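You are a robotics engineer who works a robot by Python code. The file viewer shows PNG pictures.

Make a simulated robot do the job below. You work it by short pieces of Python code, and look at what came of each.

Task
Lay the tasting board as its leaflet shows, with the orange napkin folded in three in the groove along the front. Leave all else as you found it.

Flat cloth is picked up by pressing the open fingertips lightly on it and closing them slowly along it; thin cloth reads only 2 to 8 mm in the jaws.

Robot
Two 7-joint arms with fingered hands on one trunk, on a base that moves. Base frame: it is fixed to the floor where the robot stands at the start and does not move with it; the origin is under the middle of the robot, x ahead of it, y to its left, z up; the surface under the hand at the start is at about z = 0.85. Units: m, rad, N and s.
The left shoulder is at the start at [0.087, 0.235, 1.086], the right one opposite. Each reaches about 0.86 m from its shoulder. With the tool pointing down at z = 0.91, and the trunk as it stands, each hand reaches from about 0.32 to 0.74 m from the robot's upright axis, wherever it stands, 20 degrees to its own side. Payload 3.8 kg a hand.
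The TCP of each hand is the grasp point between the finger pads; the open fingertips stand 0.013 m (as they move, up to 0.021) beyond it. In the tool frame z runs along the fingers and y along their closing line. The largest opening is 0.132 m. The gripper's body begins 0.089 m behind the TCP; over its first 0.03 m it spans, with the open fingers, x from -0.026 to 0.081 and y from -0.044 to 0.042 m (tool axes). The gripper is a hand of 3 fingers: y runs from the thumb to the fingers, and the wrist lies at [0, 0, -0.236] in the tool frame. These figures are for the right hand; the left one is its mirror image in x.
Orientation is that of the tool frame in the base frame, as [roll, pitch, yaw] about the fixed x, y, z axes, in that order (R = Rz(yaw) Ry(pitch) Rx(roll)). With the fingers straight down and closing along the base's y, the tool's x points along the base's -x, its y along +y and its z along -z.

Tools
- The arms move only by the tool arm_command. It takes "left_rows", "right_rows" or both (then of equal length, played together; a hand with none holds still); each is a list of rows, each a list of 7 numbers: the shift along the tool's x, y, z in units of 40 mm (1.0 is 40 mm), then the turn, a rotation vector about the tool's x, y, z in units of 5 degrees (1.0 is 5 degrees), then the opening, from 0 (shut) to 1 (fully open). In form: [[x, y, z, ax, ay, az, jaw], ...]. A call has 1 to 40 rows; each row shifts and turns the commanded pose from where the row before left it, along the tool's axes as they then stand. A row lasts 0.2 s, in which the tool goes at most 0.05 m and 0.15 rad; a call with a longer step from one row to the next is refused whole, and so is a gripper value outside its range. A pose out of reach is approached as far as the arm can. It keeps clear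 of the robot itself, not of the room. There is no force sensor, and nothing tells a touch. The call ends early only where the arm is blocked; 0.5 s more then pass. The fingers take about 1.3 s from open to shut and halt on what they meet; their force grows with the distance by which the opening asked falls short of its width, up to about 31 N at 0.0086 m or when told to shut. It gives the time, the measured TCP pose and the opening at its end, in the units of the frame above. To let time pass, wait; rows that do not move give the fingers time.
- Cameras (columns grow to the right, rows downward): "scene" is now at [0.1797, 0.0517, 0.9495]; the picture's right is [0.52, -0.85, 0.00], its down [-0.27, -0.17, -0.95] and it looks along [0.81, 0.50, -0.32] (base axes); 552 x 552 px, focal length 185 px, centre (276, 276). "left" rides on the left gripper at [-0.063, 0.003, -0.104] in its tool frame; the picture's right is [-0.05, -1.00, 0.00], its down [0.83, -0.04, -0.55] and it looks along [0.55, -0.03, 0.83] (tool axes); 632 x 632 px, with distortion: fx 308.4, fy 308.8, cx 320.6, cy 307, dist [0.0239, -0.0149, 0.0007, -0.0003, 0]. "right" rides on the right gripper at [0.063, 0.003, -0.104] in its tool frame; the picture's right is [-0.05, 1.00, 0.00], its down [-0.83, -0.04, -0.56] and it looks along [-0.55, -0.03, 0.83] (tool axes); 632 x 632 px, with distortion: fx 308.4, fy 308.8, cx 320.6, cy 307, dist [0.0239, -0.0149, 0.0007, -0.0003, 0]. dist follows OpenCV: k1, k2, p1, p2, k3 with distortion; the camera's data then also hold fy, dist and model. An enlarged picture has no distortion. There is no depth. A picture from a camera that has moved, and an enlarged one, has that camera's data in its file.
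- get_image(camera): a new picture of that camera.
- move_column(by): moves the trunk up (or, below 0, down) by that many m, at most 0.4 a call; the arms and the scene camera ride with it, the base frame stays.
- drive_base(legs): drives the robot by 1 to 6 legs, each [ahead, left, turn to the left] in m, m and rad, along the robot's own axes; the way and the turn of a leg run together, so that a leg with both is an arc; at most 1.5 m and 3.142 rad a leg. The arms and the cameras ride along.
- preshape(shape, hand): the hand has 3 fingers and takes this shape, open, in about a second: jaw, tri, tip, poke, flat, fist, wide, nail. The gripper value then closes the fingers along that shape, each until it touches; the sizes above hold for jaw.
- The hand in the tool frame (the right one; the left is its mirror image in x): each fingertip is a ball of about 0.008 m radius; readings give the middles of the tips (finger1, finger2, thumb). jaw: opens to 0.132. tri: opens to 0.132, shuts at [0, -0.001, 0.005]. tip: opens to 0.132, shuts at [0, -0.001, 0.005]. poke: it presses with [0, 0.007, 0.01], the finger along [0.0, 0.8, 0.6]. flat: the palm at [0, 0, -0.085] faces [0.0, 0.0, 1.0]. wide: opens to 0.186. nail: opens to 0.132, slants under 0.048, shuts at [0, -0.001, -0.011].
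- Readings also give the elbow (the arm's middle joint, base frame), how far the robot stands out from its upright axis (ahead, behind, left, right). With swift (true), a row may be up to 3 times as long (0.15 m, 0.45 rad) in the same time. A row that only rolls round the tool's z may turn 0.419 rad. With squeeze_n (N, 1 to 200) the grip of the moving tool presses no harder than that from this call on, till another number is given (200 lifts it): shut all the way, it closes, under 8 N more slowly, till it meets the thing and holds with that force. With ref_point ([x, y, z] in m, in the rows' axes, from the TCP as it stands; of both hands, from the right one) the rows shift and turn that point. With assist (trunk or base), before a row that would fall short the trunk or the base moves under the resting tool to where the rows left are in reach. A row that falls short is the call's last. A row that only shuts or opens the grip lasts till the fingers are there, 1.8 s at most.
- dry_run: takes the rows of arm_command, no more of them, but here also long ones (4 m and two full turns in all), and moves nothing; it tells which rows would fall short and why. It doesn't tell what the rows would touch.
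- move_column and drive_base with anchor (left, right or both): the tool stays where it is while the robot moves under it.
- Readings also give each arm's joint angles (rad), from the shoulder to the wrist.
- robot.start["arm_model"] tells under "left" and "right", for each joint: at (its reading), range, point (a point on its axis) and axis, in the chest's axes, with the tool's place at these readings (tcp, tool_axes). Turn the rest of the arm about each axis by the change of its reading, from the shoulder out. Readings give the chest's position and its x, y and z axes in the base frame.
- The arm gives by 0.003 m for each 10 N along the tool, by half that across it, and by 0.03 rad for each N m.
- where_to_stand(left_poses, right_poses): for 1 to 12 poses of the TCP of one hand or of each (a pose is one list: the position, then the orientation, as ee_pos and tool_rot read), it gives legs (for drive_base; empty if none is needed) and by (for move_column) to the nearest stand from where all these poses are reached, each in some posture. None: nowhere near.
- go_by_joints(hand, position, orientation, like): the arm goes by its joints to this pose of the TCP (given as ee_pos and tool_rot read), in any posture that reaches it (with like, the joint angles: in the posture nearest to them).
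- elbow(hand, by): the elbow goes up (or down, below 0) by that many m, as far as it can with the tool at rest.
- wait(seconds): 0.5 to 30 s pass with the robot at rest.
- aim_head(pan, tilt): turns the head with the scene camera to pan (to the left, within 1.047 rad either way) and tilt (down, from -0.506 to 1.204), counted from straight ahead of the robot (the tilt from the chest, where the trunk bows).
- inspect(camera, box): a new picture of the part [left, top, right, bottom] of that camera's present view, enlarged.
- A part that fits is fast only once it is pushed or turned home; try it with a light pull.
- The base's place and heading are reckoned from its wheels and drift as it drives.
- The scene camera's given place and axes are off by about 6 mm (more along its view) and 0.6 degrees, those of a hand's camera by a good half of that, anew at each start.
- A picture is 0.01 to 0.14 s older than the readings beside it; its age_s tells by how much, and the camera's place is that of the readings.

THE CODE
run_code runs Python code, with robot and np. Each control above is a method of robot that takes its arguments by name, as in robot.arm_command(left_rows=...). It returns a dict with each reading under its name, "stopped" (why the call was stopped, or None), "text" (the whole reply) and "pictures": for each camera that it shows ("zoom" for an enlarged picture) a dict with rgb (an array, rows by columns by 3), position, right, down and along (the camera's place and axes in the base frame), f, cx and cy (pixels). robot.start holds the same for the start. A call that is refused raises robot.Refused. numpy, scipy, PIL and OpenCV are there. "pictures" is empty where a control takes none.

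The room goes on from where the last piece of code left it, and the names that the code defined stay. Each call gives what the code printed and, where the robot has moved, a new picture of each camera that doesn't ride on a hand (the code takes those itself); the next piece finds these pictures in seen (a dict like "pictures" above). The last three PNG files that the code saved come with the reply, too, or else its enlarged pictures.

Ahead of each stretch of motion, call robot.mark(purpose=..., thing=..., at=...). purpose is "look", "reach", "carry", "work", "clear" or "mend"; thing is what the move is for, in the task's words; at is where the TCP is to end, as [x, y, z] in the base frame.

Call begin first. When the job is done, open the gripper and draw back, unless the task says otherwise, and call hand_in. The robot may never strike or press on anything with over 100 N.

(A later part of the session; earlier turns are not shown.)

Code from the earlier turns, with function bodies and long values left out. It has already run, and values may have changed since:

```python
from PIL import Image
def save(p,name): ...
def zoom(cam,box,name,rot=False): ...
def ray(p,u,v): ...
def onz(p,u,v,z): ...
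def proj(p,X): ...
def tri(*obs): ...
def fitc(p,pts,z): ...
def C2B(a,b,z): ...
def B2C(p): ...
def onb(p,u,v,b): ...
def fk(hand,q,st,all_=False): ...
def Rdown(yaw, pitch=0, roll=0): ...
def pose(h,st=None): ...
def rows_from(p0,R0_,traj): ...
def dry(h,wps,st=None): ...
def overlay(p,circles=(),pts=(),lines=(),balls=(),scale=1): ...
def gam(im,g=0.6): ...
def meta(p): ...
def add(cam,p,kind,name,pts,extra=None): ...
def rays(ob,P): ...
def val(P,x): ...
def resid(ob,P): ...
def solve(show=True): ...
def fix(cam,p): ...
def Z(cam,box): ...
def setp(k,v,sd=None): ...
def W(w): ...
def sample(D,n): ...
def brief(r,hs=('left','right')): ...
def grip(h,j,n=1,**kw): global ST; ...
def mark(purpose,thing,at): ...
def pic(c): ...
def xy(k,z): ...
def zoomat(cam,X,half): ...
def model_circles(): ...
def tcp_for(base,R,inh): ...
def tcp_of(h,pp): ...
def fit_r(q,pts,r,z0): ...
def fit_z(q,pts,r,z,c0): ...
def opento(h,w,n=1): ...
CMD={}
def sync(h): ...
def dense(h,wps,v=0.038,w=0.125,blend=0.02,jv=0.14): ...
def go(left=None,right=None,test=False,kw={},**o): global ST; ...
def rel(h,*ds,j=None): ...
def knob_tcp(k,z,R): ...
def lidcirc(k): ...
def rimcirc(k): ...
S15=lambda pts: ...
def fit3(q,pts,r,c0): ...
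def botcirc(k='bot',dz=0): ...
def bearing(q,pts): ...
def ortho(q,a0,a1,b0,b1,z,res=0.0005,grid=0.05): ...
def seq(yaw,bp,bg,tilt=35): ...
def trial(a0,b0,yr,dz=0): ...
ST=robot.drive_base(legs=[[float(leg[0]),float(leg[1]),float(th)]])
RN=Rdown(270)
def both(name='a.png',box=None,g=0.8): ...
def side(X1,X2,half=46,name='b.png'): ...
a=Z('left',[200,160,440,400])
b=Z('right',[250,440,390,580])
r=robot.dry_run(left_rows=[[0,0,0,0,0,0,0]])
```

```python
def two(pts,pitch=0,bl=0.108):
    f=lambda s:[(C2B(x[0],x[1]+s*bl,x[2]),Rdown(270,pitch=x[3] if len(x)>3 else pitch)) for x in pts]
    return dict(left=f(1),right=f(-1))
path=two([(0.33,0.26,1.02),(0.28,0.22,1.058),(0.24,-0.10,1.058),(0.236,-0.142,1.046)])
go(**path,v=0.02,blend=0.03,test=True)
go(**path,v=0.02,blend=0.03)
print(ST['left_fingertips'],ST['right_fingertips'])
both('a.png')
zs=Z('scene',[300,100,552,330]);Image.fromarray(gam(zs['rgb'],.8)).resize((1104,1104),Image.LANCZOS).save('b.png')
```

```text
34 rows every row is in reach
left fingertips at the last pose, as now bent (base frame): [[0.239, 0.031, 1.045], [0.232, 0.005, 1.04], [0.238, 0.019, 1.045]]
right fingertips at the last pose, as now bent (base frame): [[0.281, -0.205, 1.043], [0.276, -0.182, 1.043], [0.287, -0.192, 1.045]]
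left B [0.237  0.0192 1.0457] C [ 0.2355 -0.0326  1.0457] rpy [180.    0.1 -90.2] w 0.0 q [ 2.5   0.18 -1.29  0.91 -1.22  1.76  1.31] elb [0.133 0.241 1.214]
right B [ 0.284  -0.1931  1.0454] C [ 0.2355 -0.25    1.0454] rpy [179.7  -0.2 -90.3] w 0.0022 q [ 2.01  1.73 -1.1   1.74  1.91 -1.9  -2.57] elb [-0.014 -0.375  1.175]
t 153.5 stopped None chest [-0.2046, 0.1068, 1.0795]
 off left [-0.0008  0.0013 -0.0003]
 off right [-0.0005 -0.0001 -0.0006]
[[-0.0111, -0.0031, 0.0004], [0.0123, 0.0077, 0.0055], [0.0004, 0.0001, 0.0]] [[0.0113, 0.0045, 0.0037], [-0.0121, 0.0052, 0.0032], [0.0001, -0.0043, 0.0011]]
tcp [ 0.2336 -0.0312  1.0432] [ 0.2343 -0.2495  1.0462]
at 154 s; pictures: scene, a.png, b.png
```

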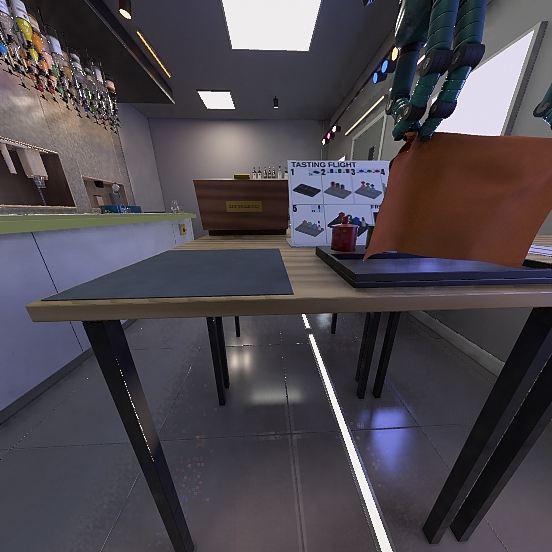

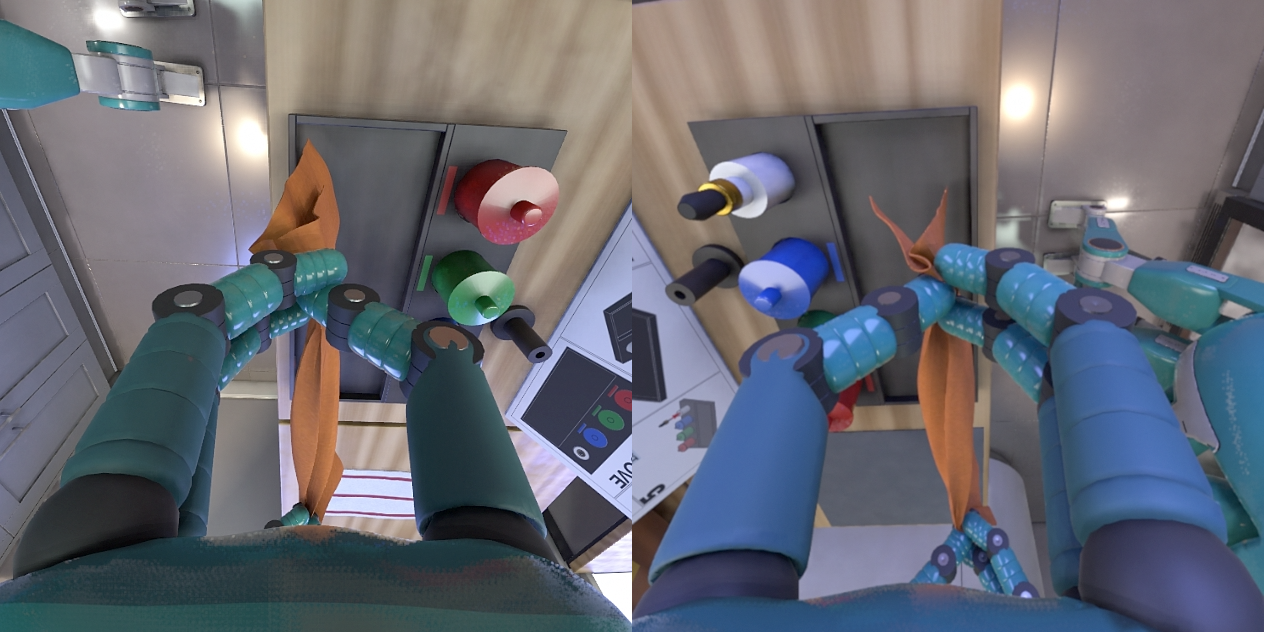

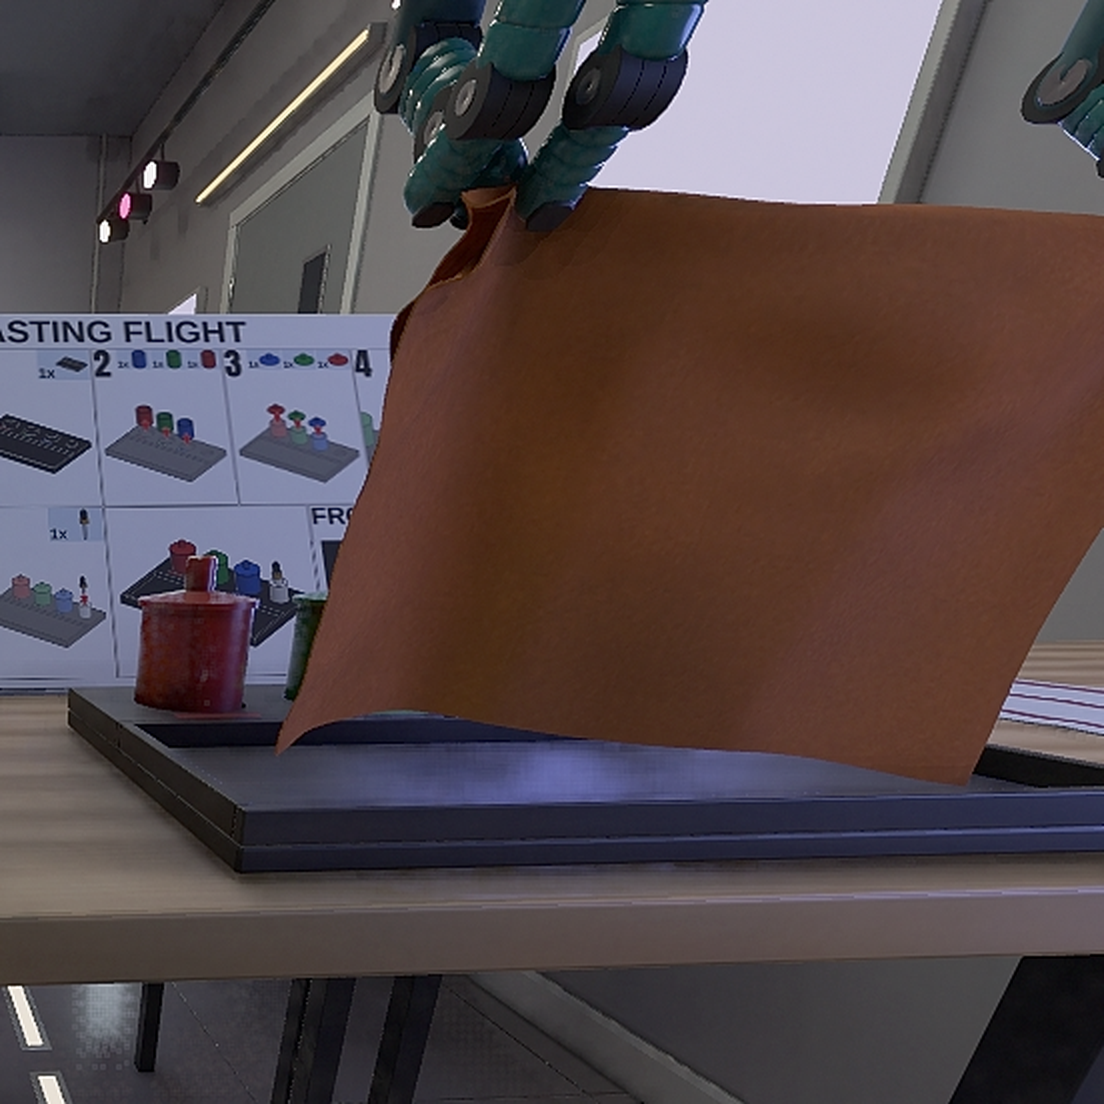

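```python
ql,qr,qs=fix('left',pic('left')),fix('right',pic('right')),fix('scene',zs)
print('BL',[B2C(x) if i==0 else x for i,x in enumerate(tri((ql,309,138),(qs,138,377.5)))])
print('BR',[B2C(x) if i==0 else x for i,x in enumerate(tri((qr,314,187),(qs,484,392.5)))])
print('groove L',B2C(onz(ql,296,116,0.874)),B2C(onz(ql,447,125,0.874)),'R',B2C(onz(qr,338,115,0.874)),B2C(onz(qr,183,124,0.874)))
print('board corner',tri((ql,289,114),(qs,121.5,406)),B2C(tri((ql,289,114),(qs,121.5,406))[0]))
mark('look','orange napkin',CMD['right'][0])
ST=robot.aim_head(pan=-0.72,tilt=0.321)
print(ST['left_fingertips'],ST['right_fingertips'])
zs=Z('scene',[130,80,430,380]);Image.fromarray(gam(zs['rgb'],.8)).resize((1104,1104),Image.LANCZOS).save('b.png')
```

```text
BL [array([0.2262, 0.0087, 0.8873]), [0.0013084764675656505, 0.0013084764675656449]]
BR [array([ 0.2364, -0.2509,  0.8691]), [0.0002334316362686997, 0.00023343163626875942]]
groove L [0.2161 0.0228 0.874 ] [0.3332 0.0231 0.874 ] R [ 0.2153 -0.302   0.874 ] [ 0.3329 -0.3018  0.874 ]
board corner (array([0.2005, 0.0686, 0.8733]), [0.00023171296342140054, 0.00023171296342138184]) [0.2106 0.0236 0.8733]
[[-0.0111, -0.0031, 0.0004], [0.0123, 0.0077, 0.0055], [0.0004, 0.0001, 0.0]] [[0.0113, 0.0045, 0.0037], [-0.0121, 0.0052, 0.0032], [0.0001, -0.0043, 0.0011]]
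at 155 s; pictures: scene, b.png
```

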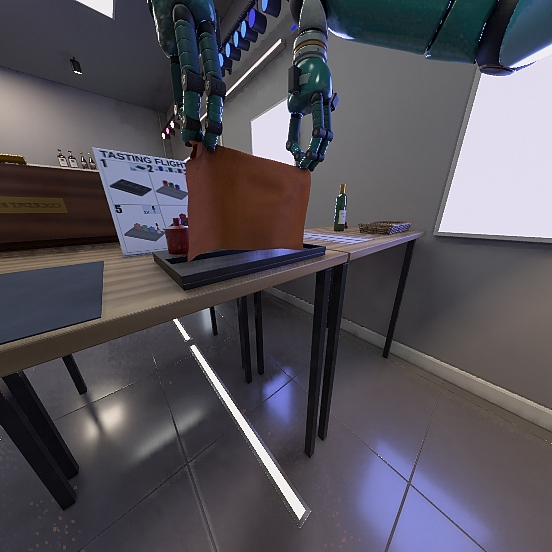

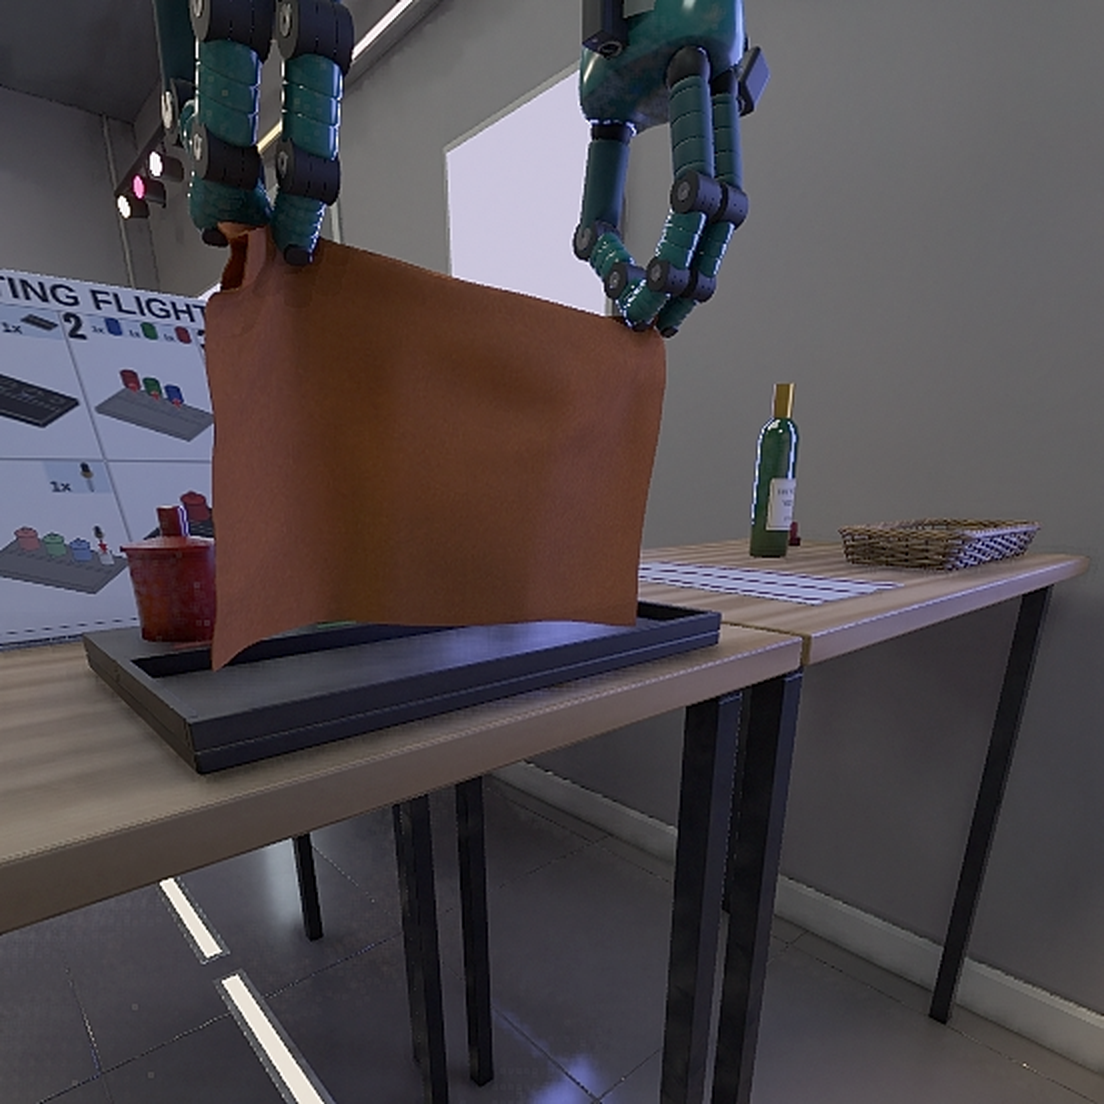

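```python
BL,BR=-0.039,-0.2545
def lr(pts,dz=0.017):
    return dict(left=[(C2B(x[0],BL,x[1]),RN) for x in pts],right=[(C2B(x[0],BR,x[1]+dz),RN) for x in pts])
mark('work','orange napkin',C2B(0.245,BR,0.89))
go(**lr([(0.229,1.034),(0.231,1.022),(0.280,0.975)]),v=0.006,blend=0.004)
print(ST['left_fingertips'],ST['right_fingertips'])
both('a.png')
zs=Z('scene',[150,130,350,330]);Image.fromarray(gam(zs['rgb'],.8)).resize((1104,1104),Image.LANCZOS).save('b.png')
```

```text
left B [0.2813 0.0228 0.9732] C [ 0.2796 -0.0386  0.9732] rpy [179.9   0.  -90.1] w 0.0 q [ 2.38  0.09 -1.36  0.75 -1.29  1.67  1.17] elb [0.14  0.223 1.171]
right B [ 0.3266 -0.1874  0.9912] C [ 0.2783 -0.2536  0.9912] rpy [179.7  -0.2 -90.1] w 0.0022 q [ 1.94  1.65 -1.2   1.66  1.83 -1.76 -2.64] elb [ 0.009 -0.367  1.168]
t 159.5 stopped None chest [-0.2042, 0.1066, 1.0784]
 off left [-0.0005  0.0003 -0.0018]
 off right [-0.0018  0.0005 -0.0008]
[[-0.0111, -0.0031, 0.0004], [0.0123, 0.0077, 0.0055], [0.0004, 0.0001, 0.0]] [[0.0113, 0.0045, 0.0037], [-0.0121, 0.0052, 0.0032], [0.0001, -0.0043, 0.0011]]
tcp [ 0.2785 -0.0383  0.9721] [ 0.2794 -0.2534  0.9913]
at 160 s; pictures: scene, a.png, b.png
```

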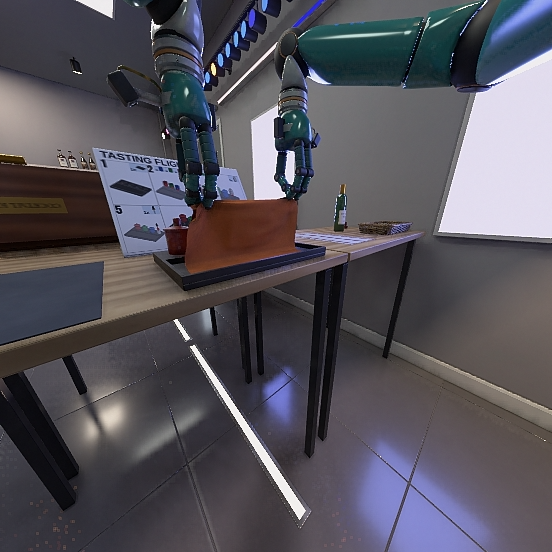

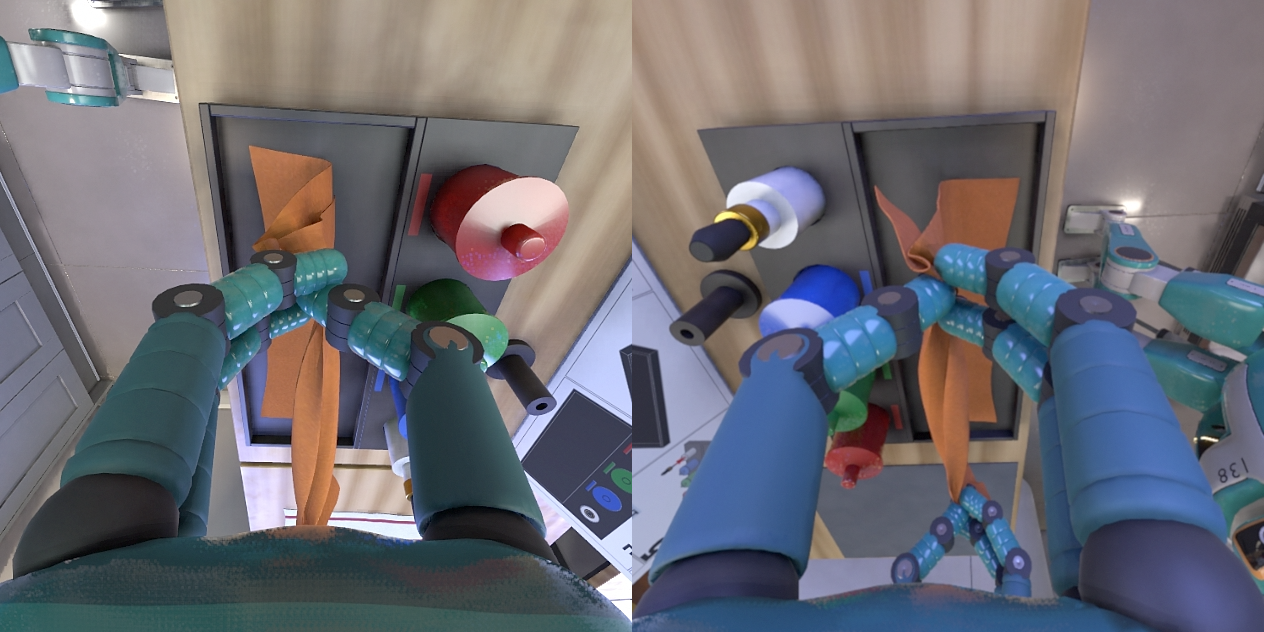

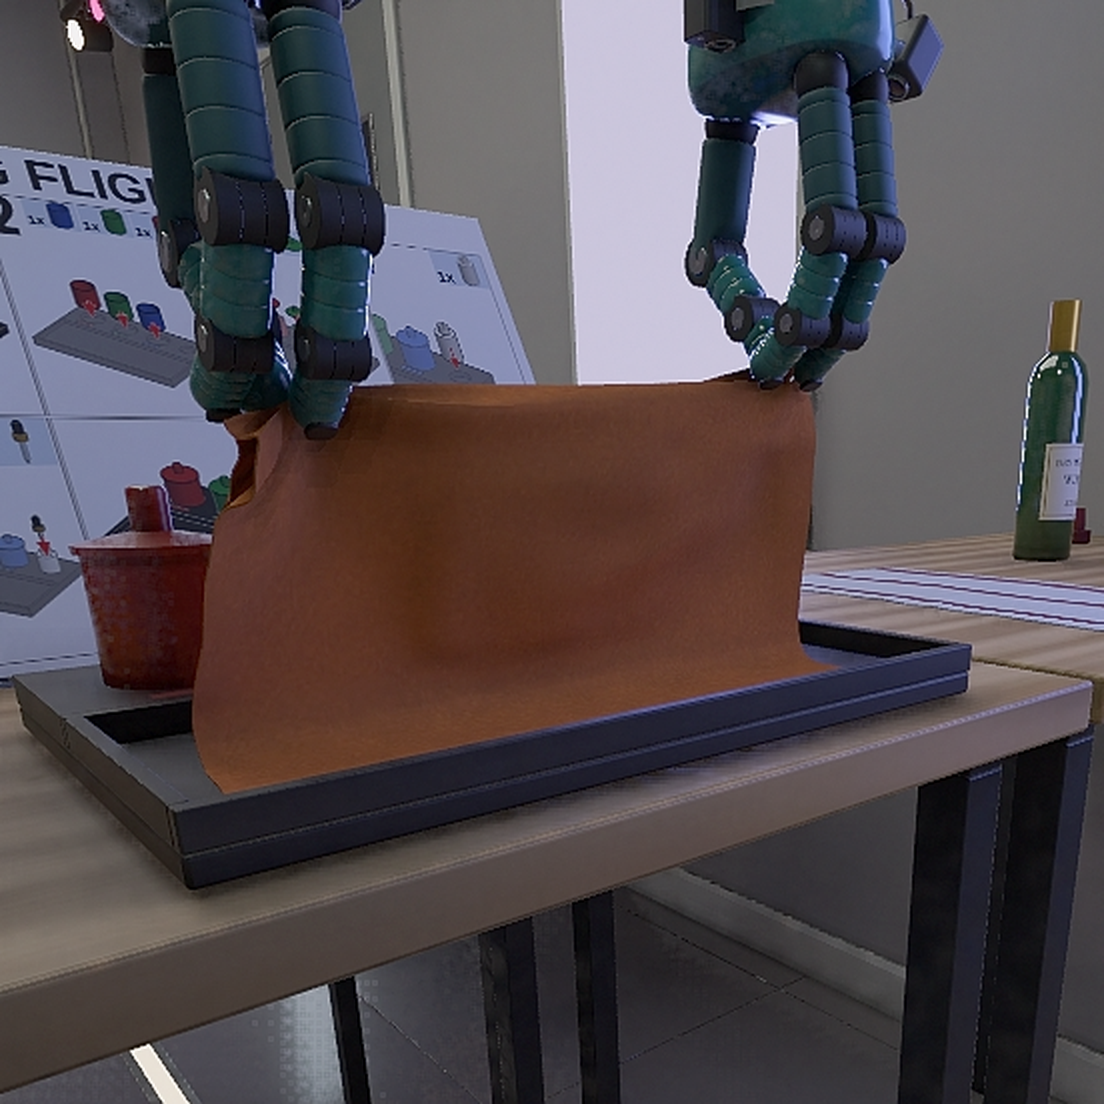

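```python
ql,qr=fix('left',pic('left')),fix('right',pic('right'))
print('L corner',B2C(onz(ql,249,145,0.864)),B2C(onz(qr,364,423,0.864)),'foot',B2C(onz(ql,331,160,0.868)))
print('R corner',B2C(onz(qr,387,177,0.864)),B2C(onz(ql,262,418,0.864)),'foot',B2C(onz(qr,309,181,0.868)))
print('flap R',tri((qr,243,184),(ql,339,492)),B2C(tri((qr,243,184),(ql,339,492))[0]))
print('walls',B2C(onz(ql,210,106,0.874)),B2C(onz(ql,417,117,0.874)),B2C(onz(qr,414,112,0.874)),B2C(onz(qr,219,122,0.874)))
both('a.png',box=[230,120,400,290],g=0.7)
```

```text
L corner [0.2354 0.0011 0.864 ] [ 0.2375 -0.      0.864 ] foot [ 0.287 -0.004  0.868]
R corner [ 0.229  -0.2694  0.864 ] [ 0.2297 -0.2683  0.864 ] foot [ 0.2831 -0.2703  0.868 ]
flap R (array([ 0.3665, -0.2085,  0.9326]), [6.455152057887611e-05, 6.455152057907457e-05]) [ 0.3127 -0.2829  0.9326]
walls [0.2172 0.0205 0.874 ] [0.3341 0.0215 0.874 ] [ 0.2175 -0.3068  0.874 ] [ 0.3349 -0.3075  0.874 ]
tcp [ 0.2784 -0.0383  0.9723] [ 0.2793 -0.2534  0.9915]
at 162 s; pictures: a.png
```

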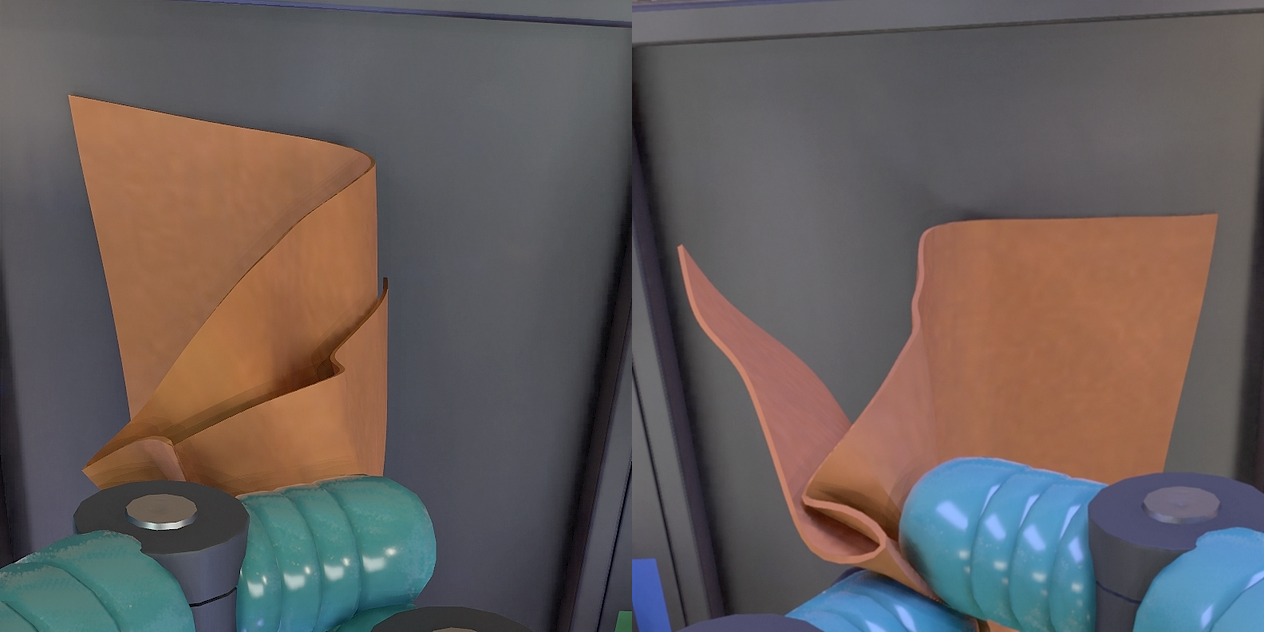

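```python
go(**lr([(0.3155,0.9395)]),v=0.006,blend=0.004)
print(ST['left_fingertips'],ST['right_fingertips'])
a,b=both('a.png',box=[150,80,490,420])
zs=Z('scene',[160,170,330,300]);Image.fromarray(gam(zs['rgb'],.8)).resize((1104,1104),Image.LANCZOS).save('b.png')
```

```text
left B [0.3153 0.0304 0.939 ] C [ 0.3144 -0.0386  0.939 ] rpy [180.   -0.  -90.2] w 0.0 q [ 2.34 -0.04 -1.4   0.44 -1.33  1.65  0.98] elb [0.128 0.193 1.143]
right B [ 0.3625 -0.1801  0.9568] C [ 0.3149 -0.2543  0.9568] rpy [179.7  -0.2 -90.1] w 0.0022 q [ 1.88  1.55 -1.22  1.54  1.77 -1.7  -2.68] elb [ 0.039 -0.354  1.153]
t 167.2 stopped None chest [-0.2042, 0.1066, 1.0784]
 off left [-0.0012  0.0002 -0.0005]
 off right [-0.0006  0.0001  0.0003]
[[-0.0111, -0.0031, 0.0004], [0.0123, 0.0077, 0.0055], [0.0004, 0.0001, 0.0]] [[0.0113, 0.0045, 0.0037], [-0.0121, 0.0052, 0.0032], [0.0001, -0.0043, 0.0011]]
tcp [ 0.3137 -0.0375  0.937 ] [ 0.3134 -0.2539  0.9564]
at 167 s; pictures: scene, a.png, b.png
```

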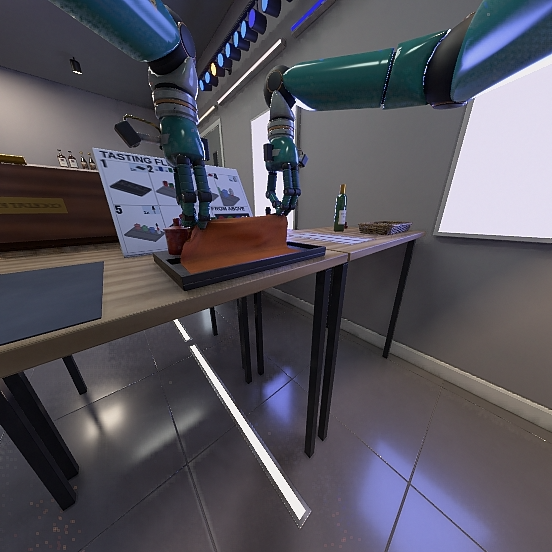

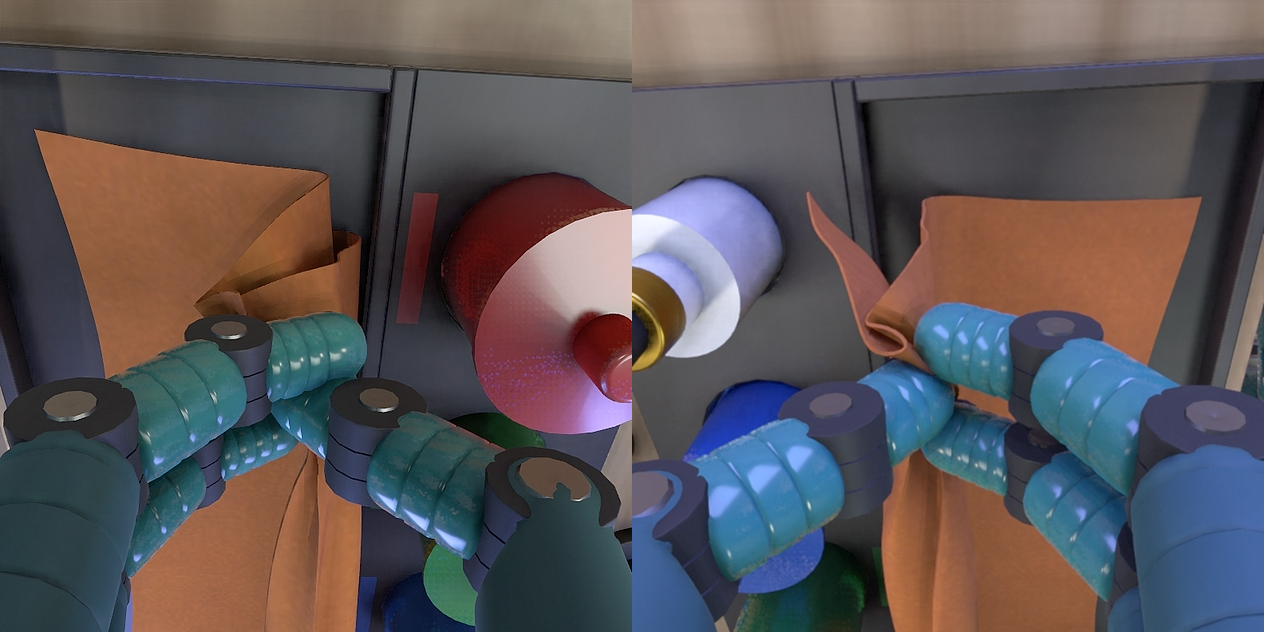

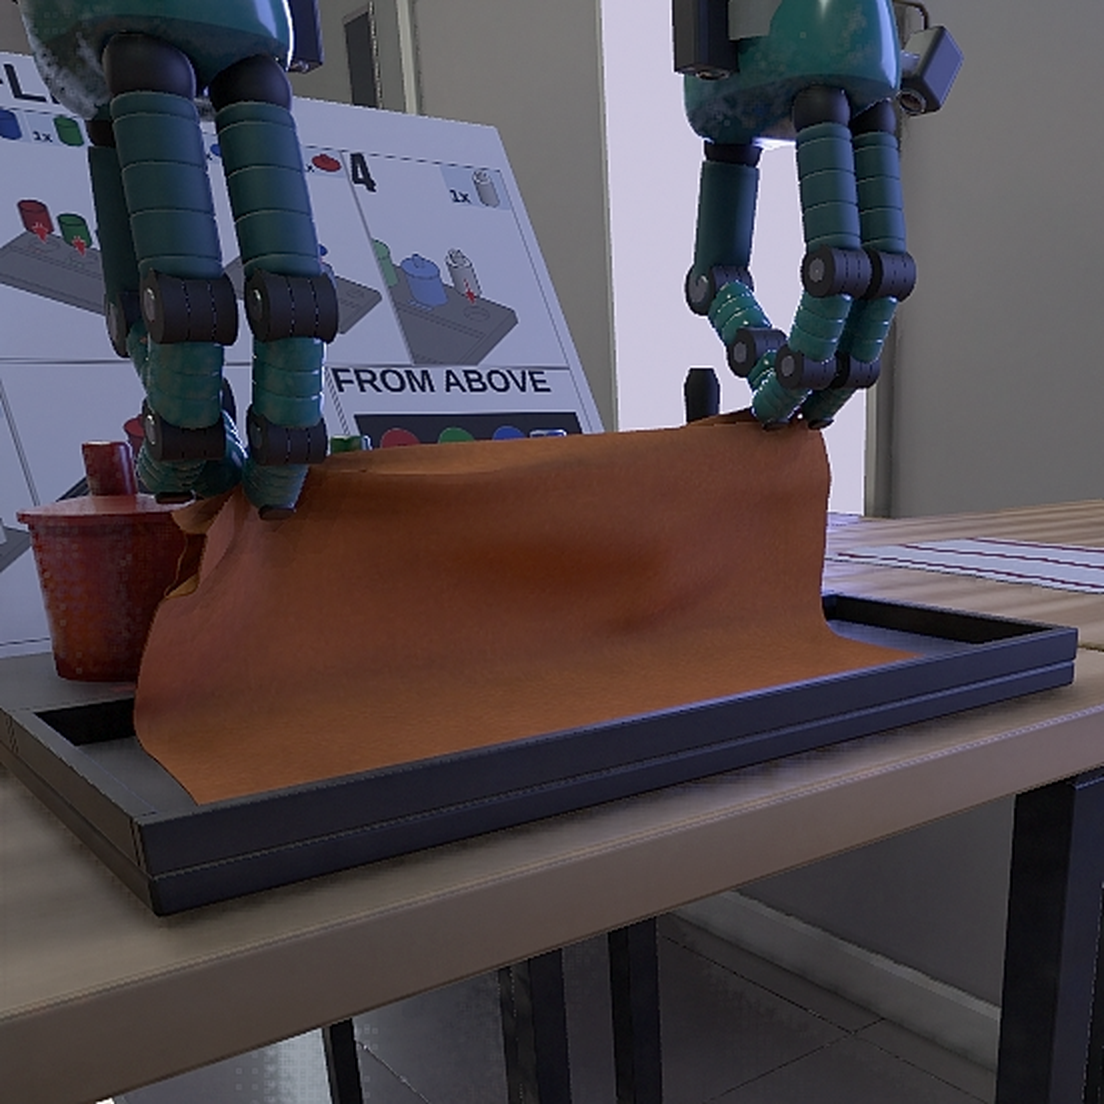

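```python
T=lambda t:Rdown(270,pitch=-t)
wl=[(C2B(0.3185,BL,0.9365),RN),(C2B(0.290,BL,0.916),T(18)),(C2B(0.265,BL,0.897),T(40))]
wr=[(C2B(0.320,BR,0.952),RN),(C2B(0.282,BR,0.924),T(18)),(C2B(0.248,BR,0.897),T(40))]
go(left=wl+[(C2B(0.215,BL,0.91),T(40)),(C2B(0.2,BL,0.99),T(20))],right=wr+[(C2B(0.20,BR,0.91),T(40)),(C2B(0.2,BR,0.99),T(20))],v=0.012,blend=0.002,w=0.06,test=True)
```

```text
24 rows every row is in reach
left fingertips at the last pose, as now bent (base frame): [[0.205, 0.019, 0.99], [0.201, -0.007, 0.982], [0.204, 0.006, 0.989]]
right fingertips at the last pose, as now bent (base frame): [[0.249, -0.217, 0.986], [0.243, -0.194, 0.985], [0.254, -0.204, 0.99]]
at 167 s; pictures: scene
```

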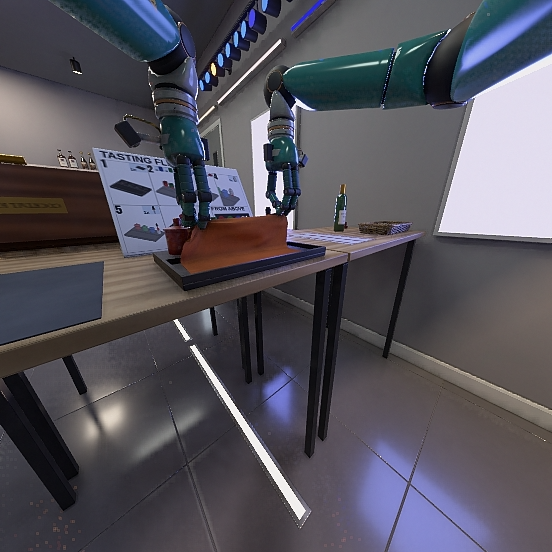

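```python
go(left=wl,right=wr,v=0.006,blend=0.002,w=0.045)
print(ST['left_fingertips'],ST['right_fingertips'])
a,b=both('a.png',box=[100,80,540,520])
zs=Z('scene',[160,180,330,310]);Image.fromarray(gam(zs['rgb'],.8)).resize((1104,1104),Image.LANCZOS).save('b.png')
```

```text
left B [0.2669 0.0211 0.8962] C [ 0.2651 -0.0372  0.8962] rpy [-140.4    0.   -90.2] w 0.0 q [ 2.48  0.16 -1.7   1.55 -1.86  1.36  1.99] elb [0.14  0.237 1.192]
right B [ 0.2962 -0.1943  0.8972] C [ 0.2471 -0.2538  0.8972] rpy [-139.7   -0.1  -90.1] w 0.0023 q [ 1.65  2.17 -1.44  2.41  1.06 -0.69 -2.11] elb [-0.147 -0.39   1.186]
t 172.0 stopped None chest [-0.2023, 0.1066, 1.0735]
 off left [-0.0003  0.0018 -0.0008]
 off right [-0.001   0.0005  0.0002]
[[-0.0111, -0.0031, 0.0004], [0.0124, 0.009, 0.0048], [-0.0005, 0.001, 0.0]] [[0.0113, 0.0045, 0.0037], [-0.0121, 0.0052, 0.0032], [0.0001, -0.0043, 0.0011]]
tcp [ 0.2631 -0.037   0.8951] [ 0.2466 -0.2536  0.8966]
at 172 s; pictures: scene, a.png, b.png
```

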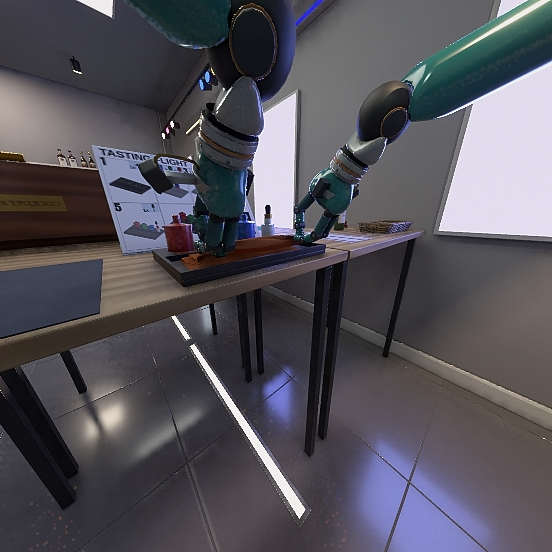

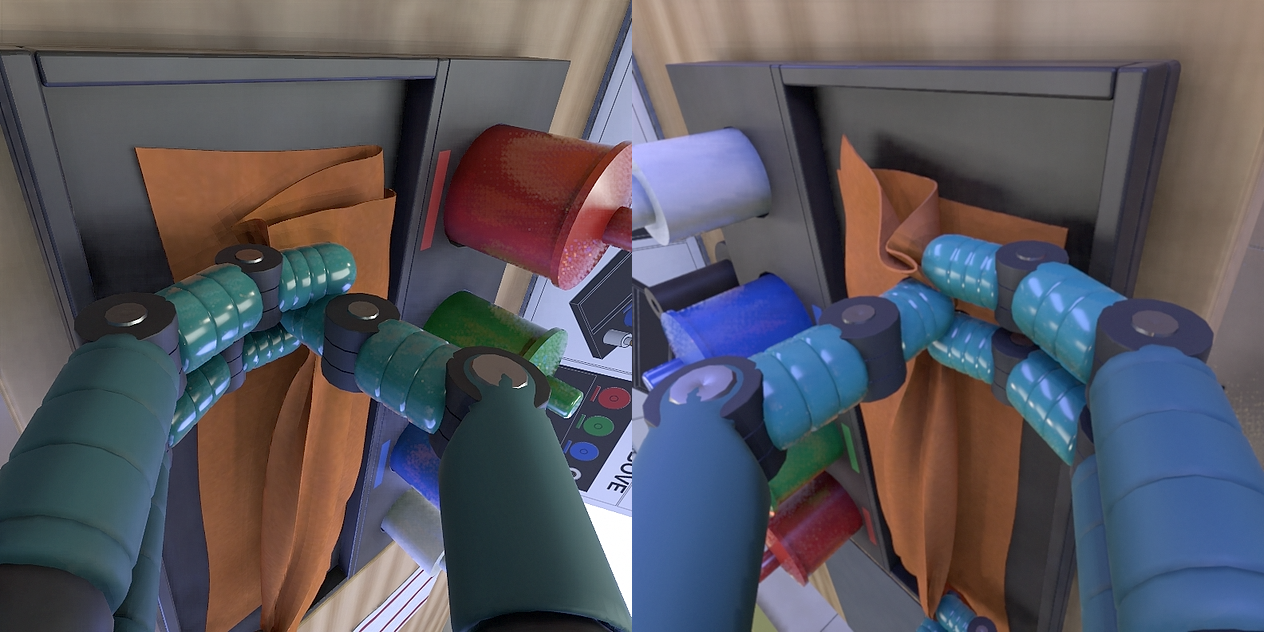

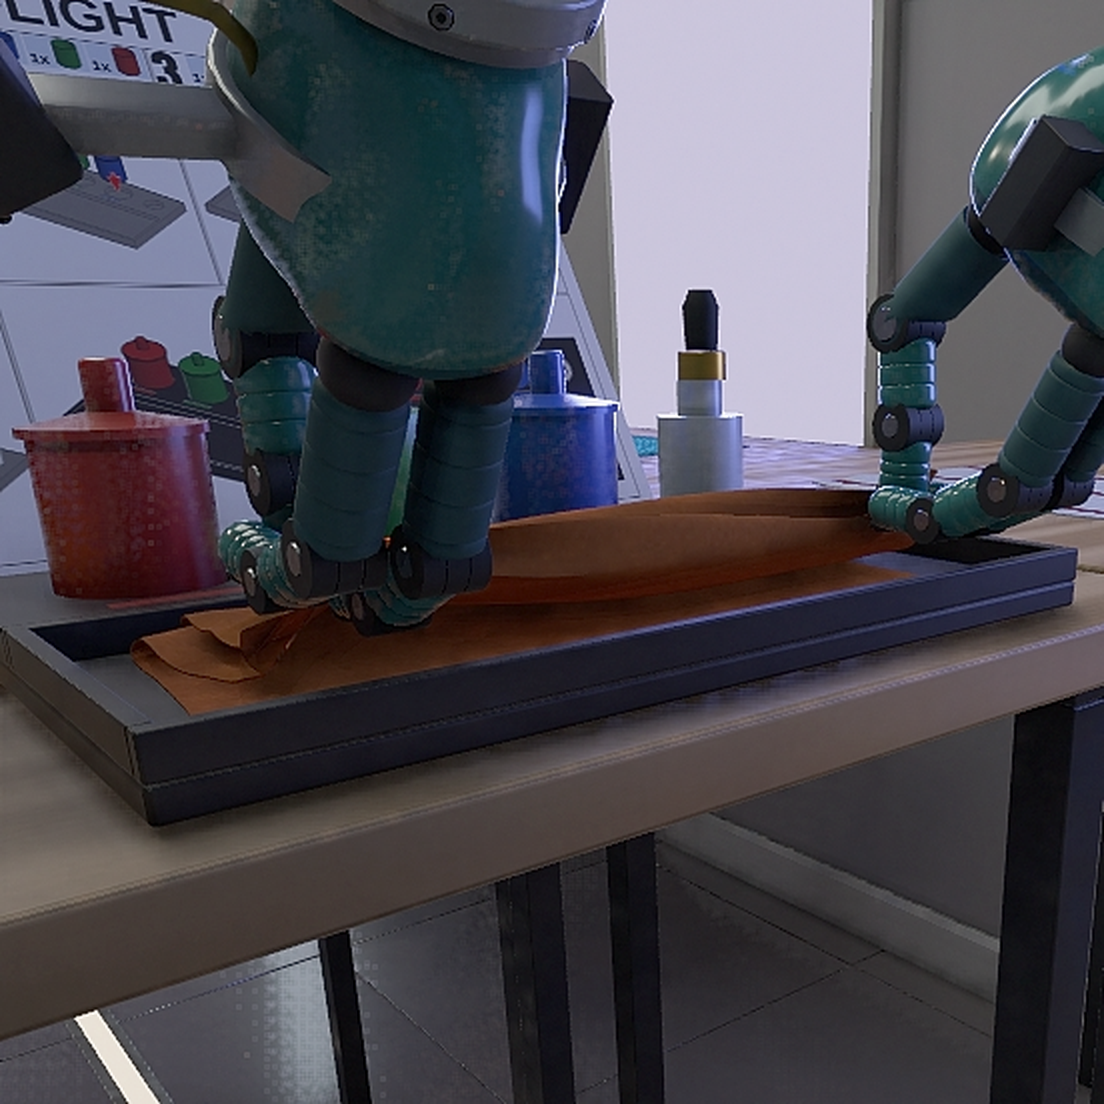

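```python
ql,qr,qs=fix('left',a),fix('right',b),fix('scene',zs)
print('L corner',B2C(onz(ql,136,148,0.864)),'fold',B2C(onz(ql,382,149,0.867)),'flap',B2C(onz(ql,394,192,0.87)))
for n,x,y in (('fold',(382,149),(66,324)),('flap',(391,190),(91,309)),('pleat',(236,222),(129,339))):
    X,e=tri((ql,*x),(qs,*y));print(n,B2C(X),e)
print('R corner',B2C(onz(qr,435,228,0.864)),'flapR',B2C(onz(qr,213,134,0.875)),'mid',B2C(onz(qr,303,180,0.872)))
both('a.png',box=[220,150,420,350],g=0.7)
both('b.png',box=[210,310,430,530],g=0.7)
```

```text
L corner [0.2335 0.0017 0.864 ] fold [ 0.3189 -0.0061  0.867 ] flap [ 0.3254 -0.0215  0.87  ]
fold [ 0.319  -0.0046  0.8671] [0.001430119510220816, 0.0014301195102208262]
flap [ 0.3192 -0.0183  0.8736] [0.0005220477495542408, 0.0005220477495542884]
pleat [ 0.2576 -0.0185  0.8685] [0.001620377857373143, 0.0016203778573732632]
R corner [ 0.2279 -0.2693  0.864 ] flapR [ 0.3025 -0.2886  0.875 ] mid [ 0.2672 -0.2783  0.872 ]
tcp [ 0.264  -0.0359  0.8931] [ 0.2467 -0.2537  0.8966]
tcp [ 0.264  -0.0359  0.8931] [ 0.2467 -0.2537  0.8966]
at 172 s; pictures: a.png, b.png
```

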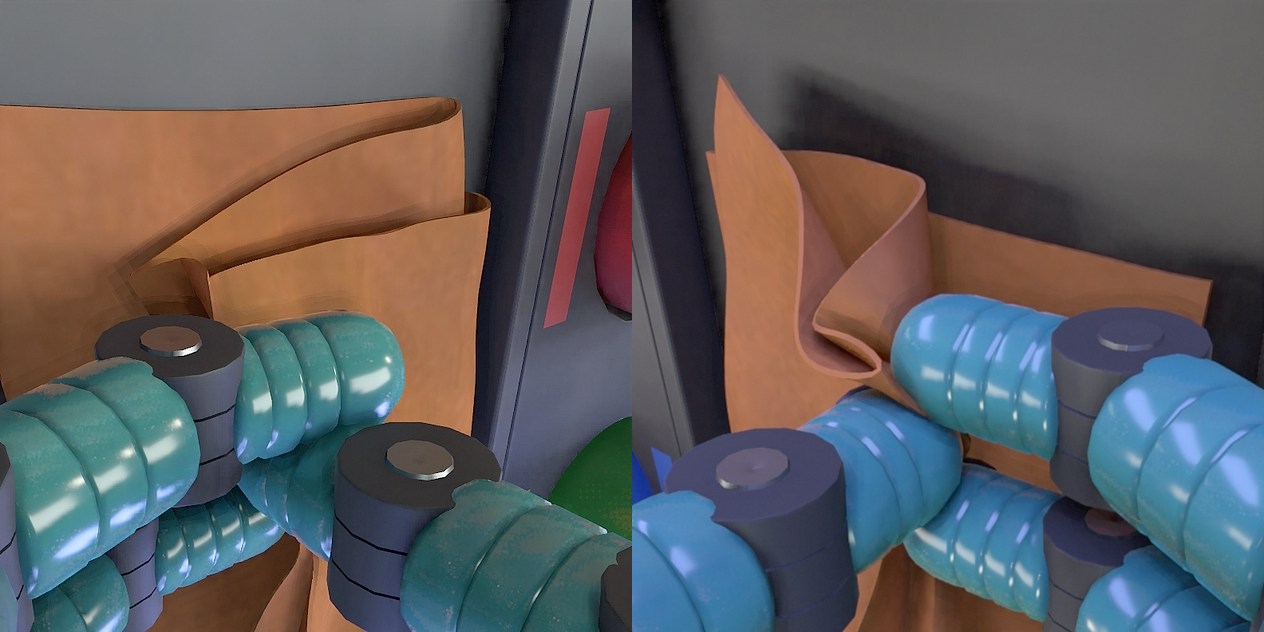

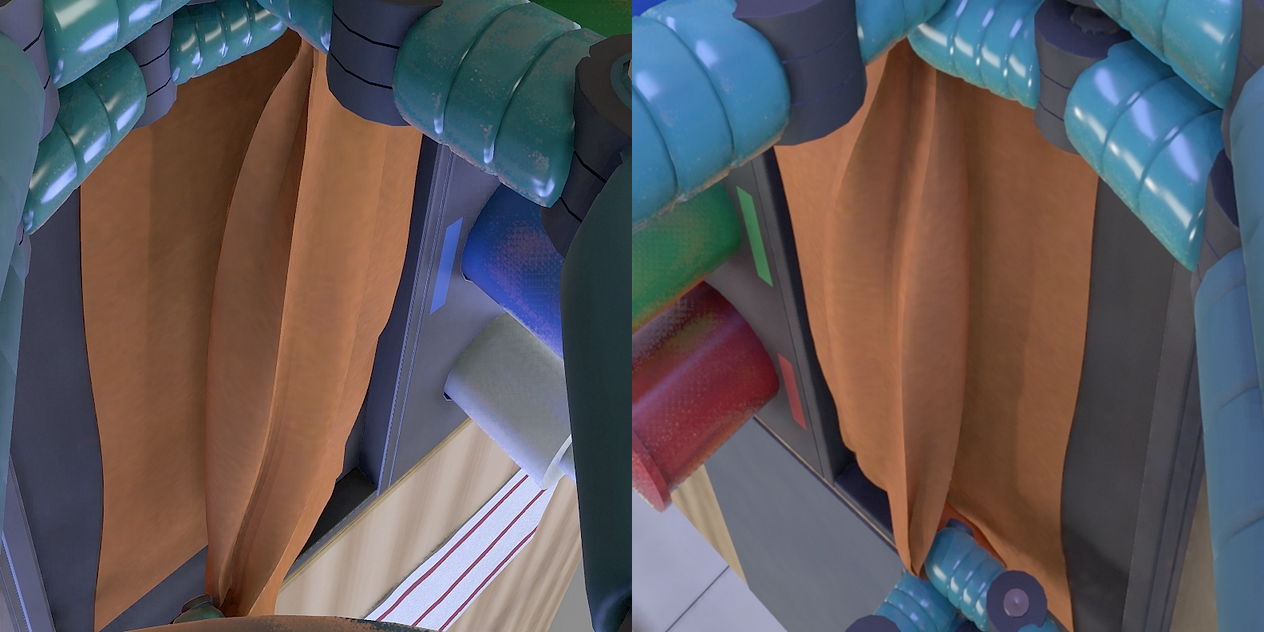

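```python
def fin(a0,z0,b,t=42):
    return [(C2B(a0,b,z0),T(t),0.0),(C2B(a0+0.0095,b,z0+0.0095),T(t),W(0.03)),(C2B(a0-0.04,b,z0+0.012),T(t-4),W(0.034)),(C2B(a0-0.04,b,z0+0.06),T(20),W(0.04))]
fl,fr=fin(0.255,0.896,BL),fin(0.241,0.897,BR)
go(left=fl,right=fr,v=0.012,blend=0.002,w=0.08,test=True)
```

```text
12 rows every row is in reach
left fingertips at the last pose, as now bent (base frame): [[0.22, 0.022, 0.956], [0.214, -0.004, 0.947], [0.218, 0.009, 0.955]]
right fingertips at the last pose, as now bent (base frame): [[0.249, -0.217, 0.953], [0.244, -0.194, 0.953], [0.254, -0.204, 0.958]]
at 172 s; pictures: scene
```

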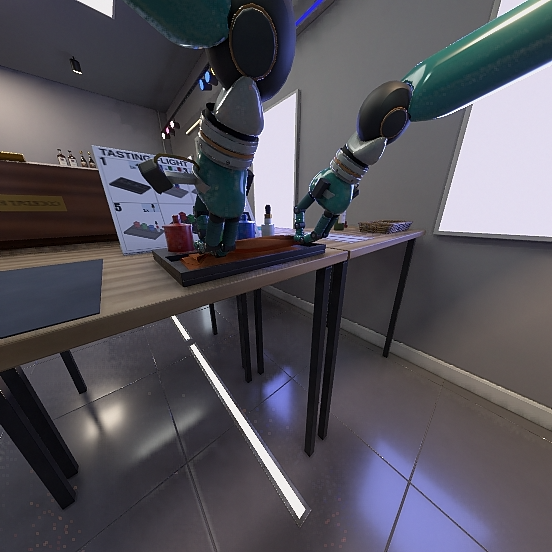

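```python
go(left=fl[:2],right=fr[:2],v=0.004,blend=0.001,w=0.05,jv=0.06)
print(ST['left_fingertips'],ST['right_fingertips'])
a,b=both('a.png',box=[100,80,540,520])
zs=Z('scene',[160,180,330,310]);Image.fromarray(gam(zs['rgb'],.8)).resize((1104,1104),Image.LANCZOS).save('b.png')
```

```text
left B [0.2682 0.0197 0.9041] C [ 0.2661 -0.0388  0.9041] rpy [-138.    -0.2  -90.1] w 0.0278 q [ 2.5   0.16 -1.7   1.57 -1.88  1.38  2.02] elb [0.14  0.236 1.196]
right B [ 0.2974 -0.1932  0.9056] C [ 0.2485 -0.253   0.9056] rpy [-138.     0.   -90.1] w 0.0294 q [ 1.65  2.19 -1.42  2.42  1.04 -0.67 -2.09] elb [-0.15  -0.388  1.188]
t 174.3 stopped None chest [-0.2022, 0.1066, 1.0735]
 off left [ 0.0015  0.0005 -0.0014]
 off right [-0.0022  0.001  -0.0009]
[[-0.0116, 0.023, 0.0054], [0.0123, 0.0223, 0.0059], [-0.0004, -0.0247, 0.0039]] [[0.0122, 0.0215, 0.0053], [-0.012, 0.0216, 0.0051], [0.0002, -0.0239, 0.0039]]
tcp [ 0.2627 -0.0374  0.9032] [ 0.2494 -0.2539  0.9051]
at 174 s; pictures: scene, a.png, b.png
```

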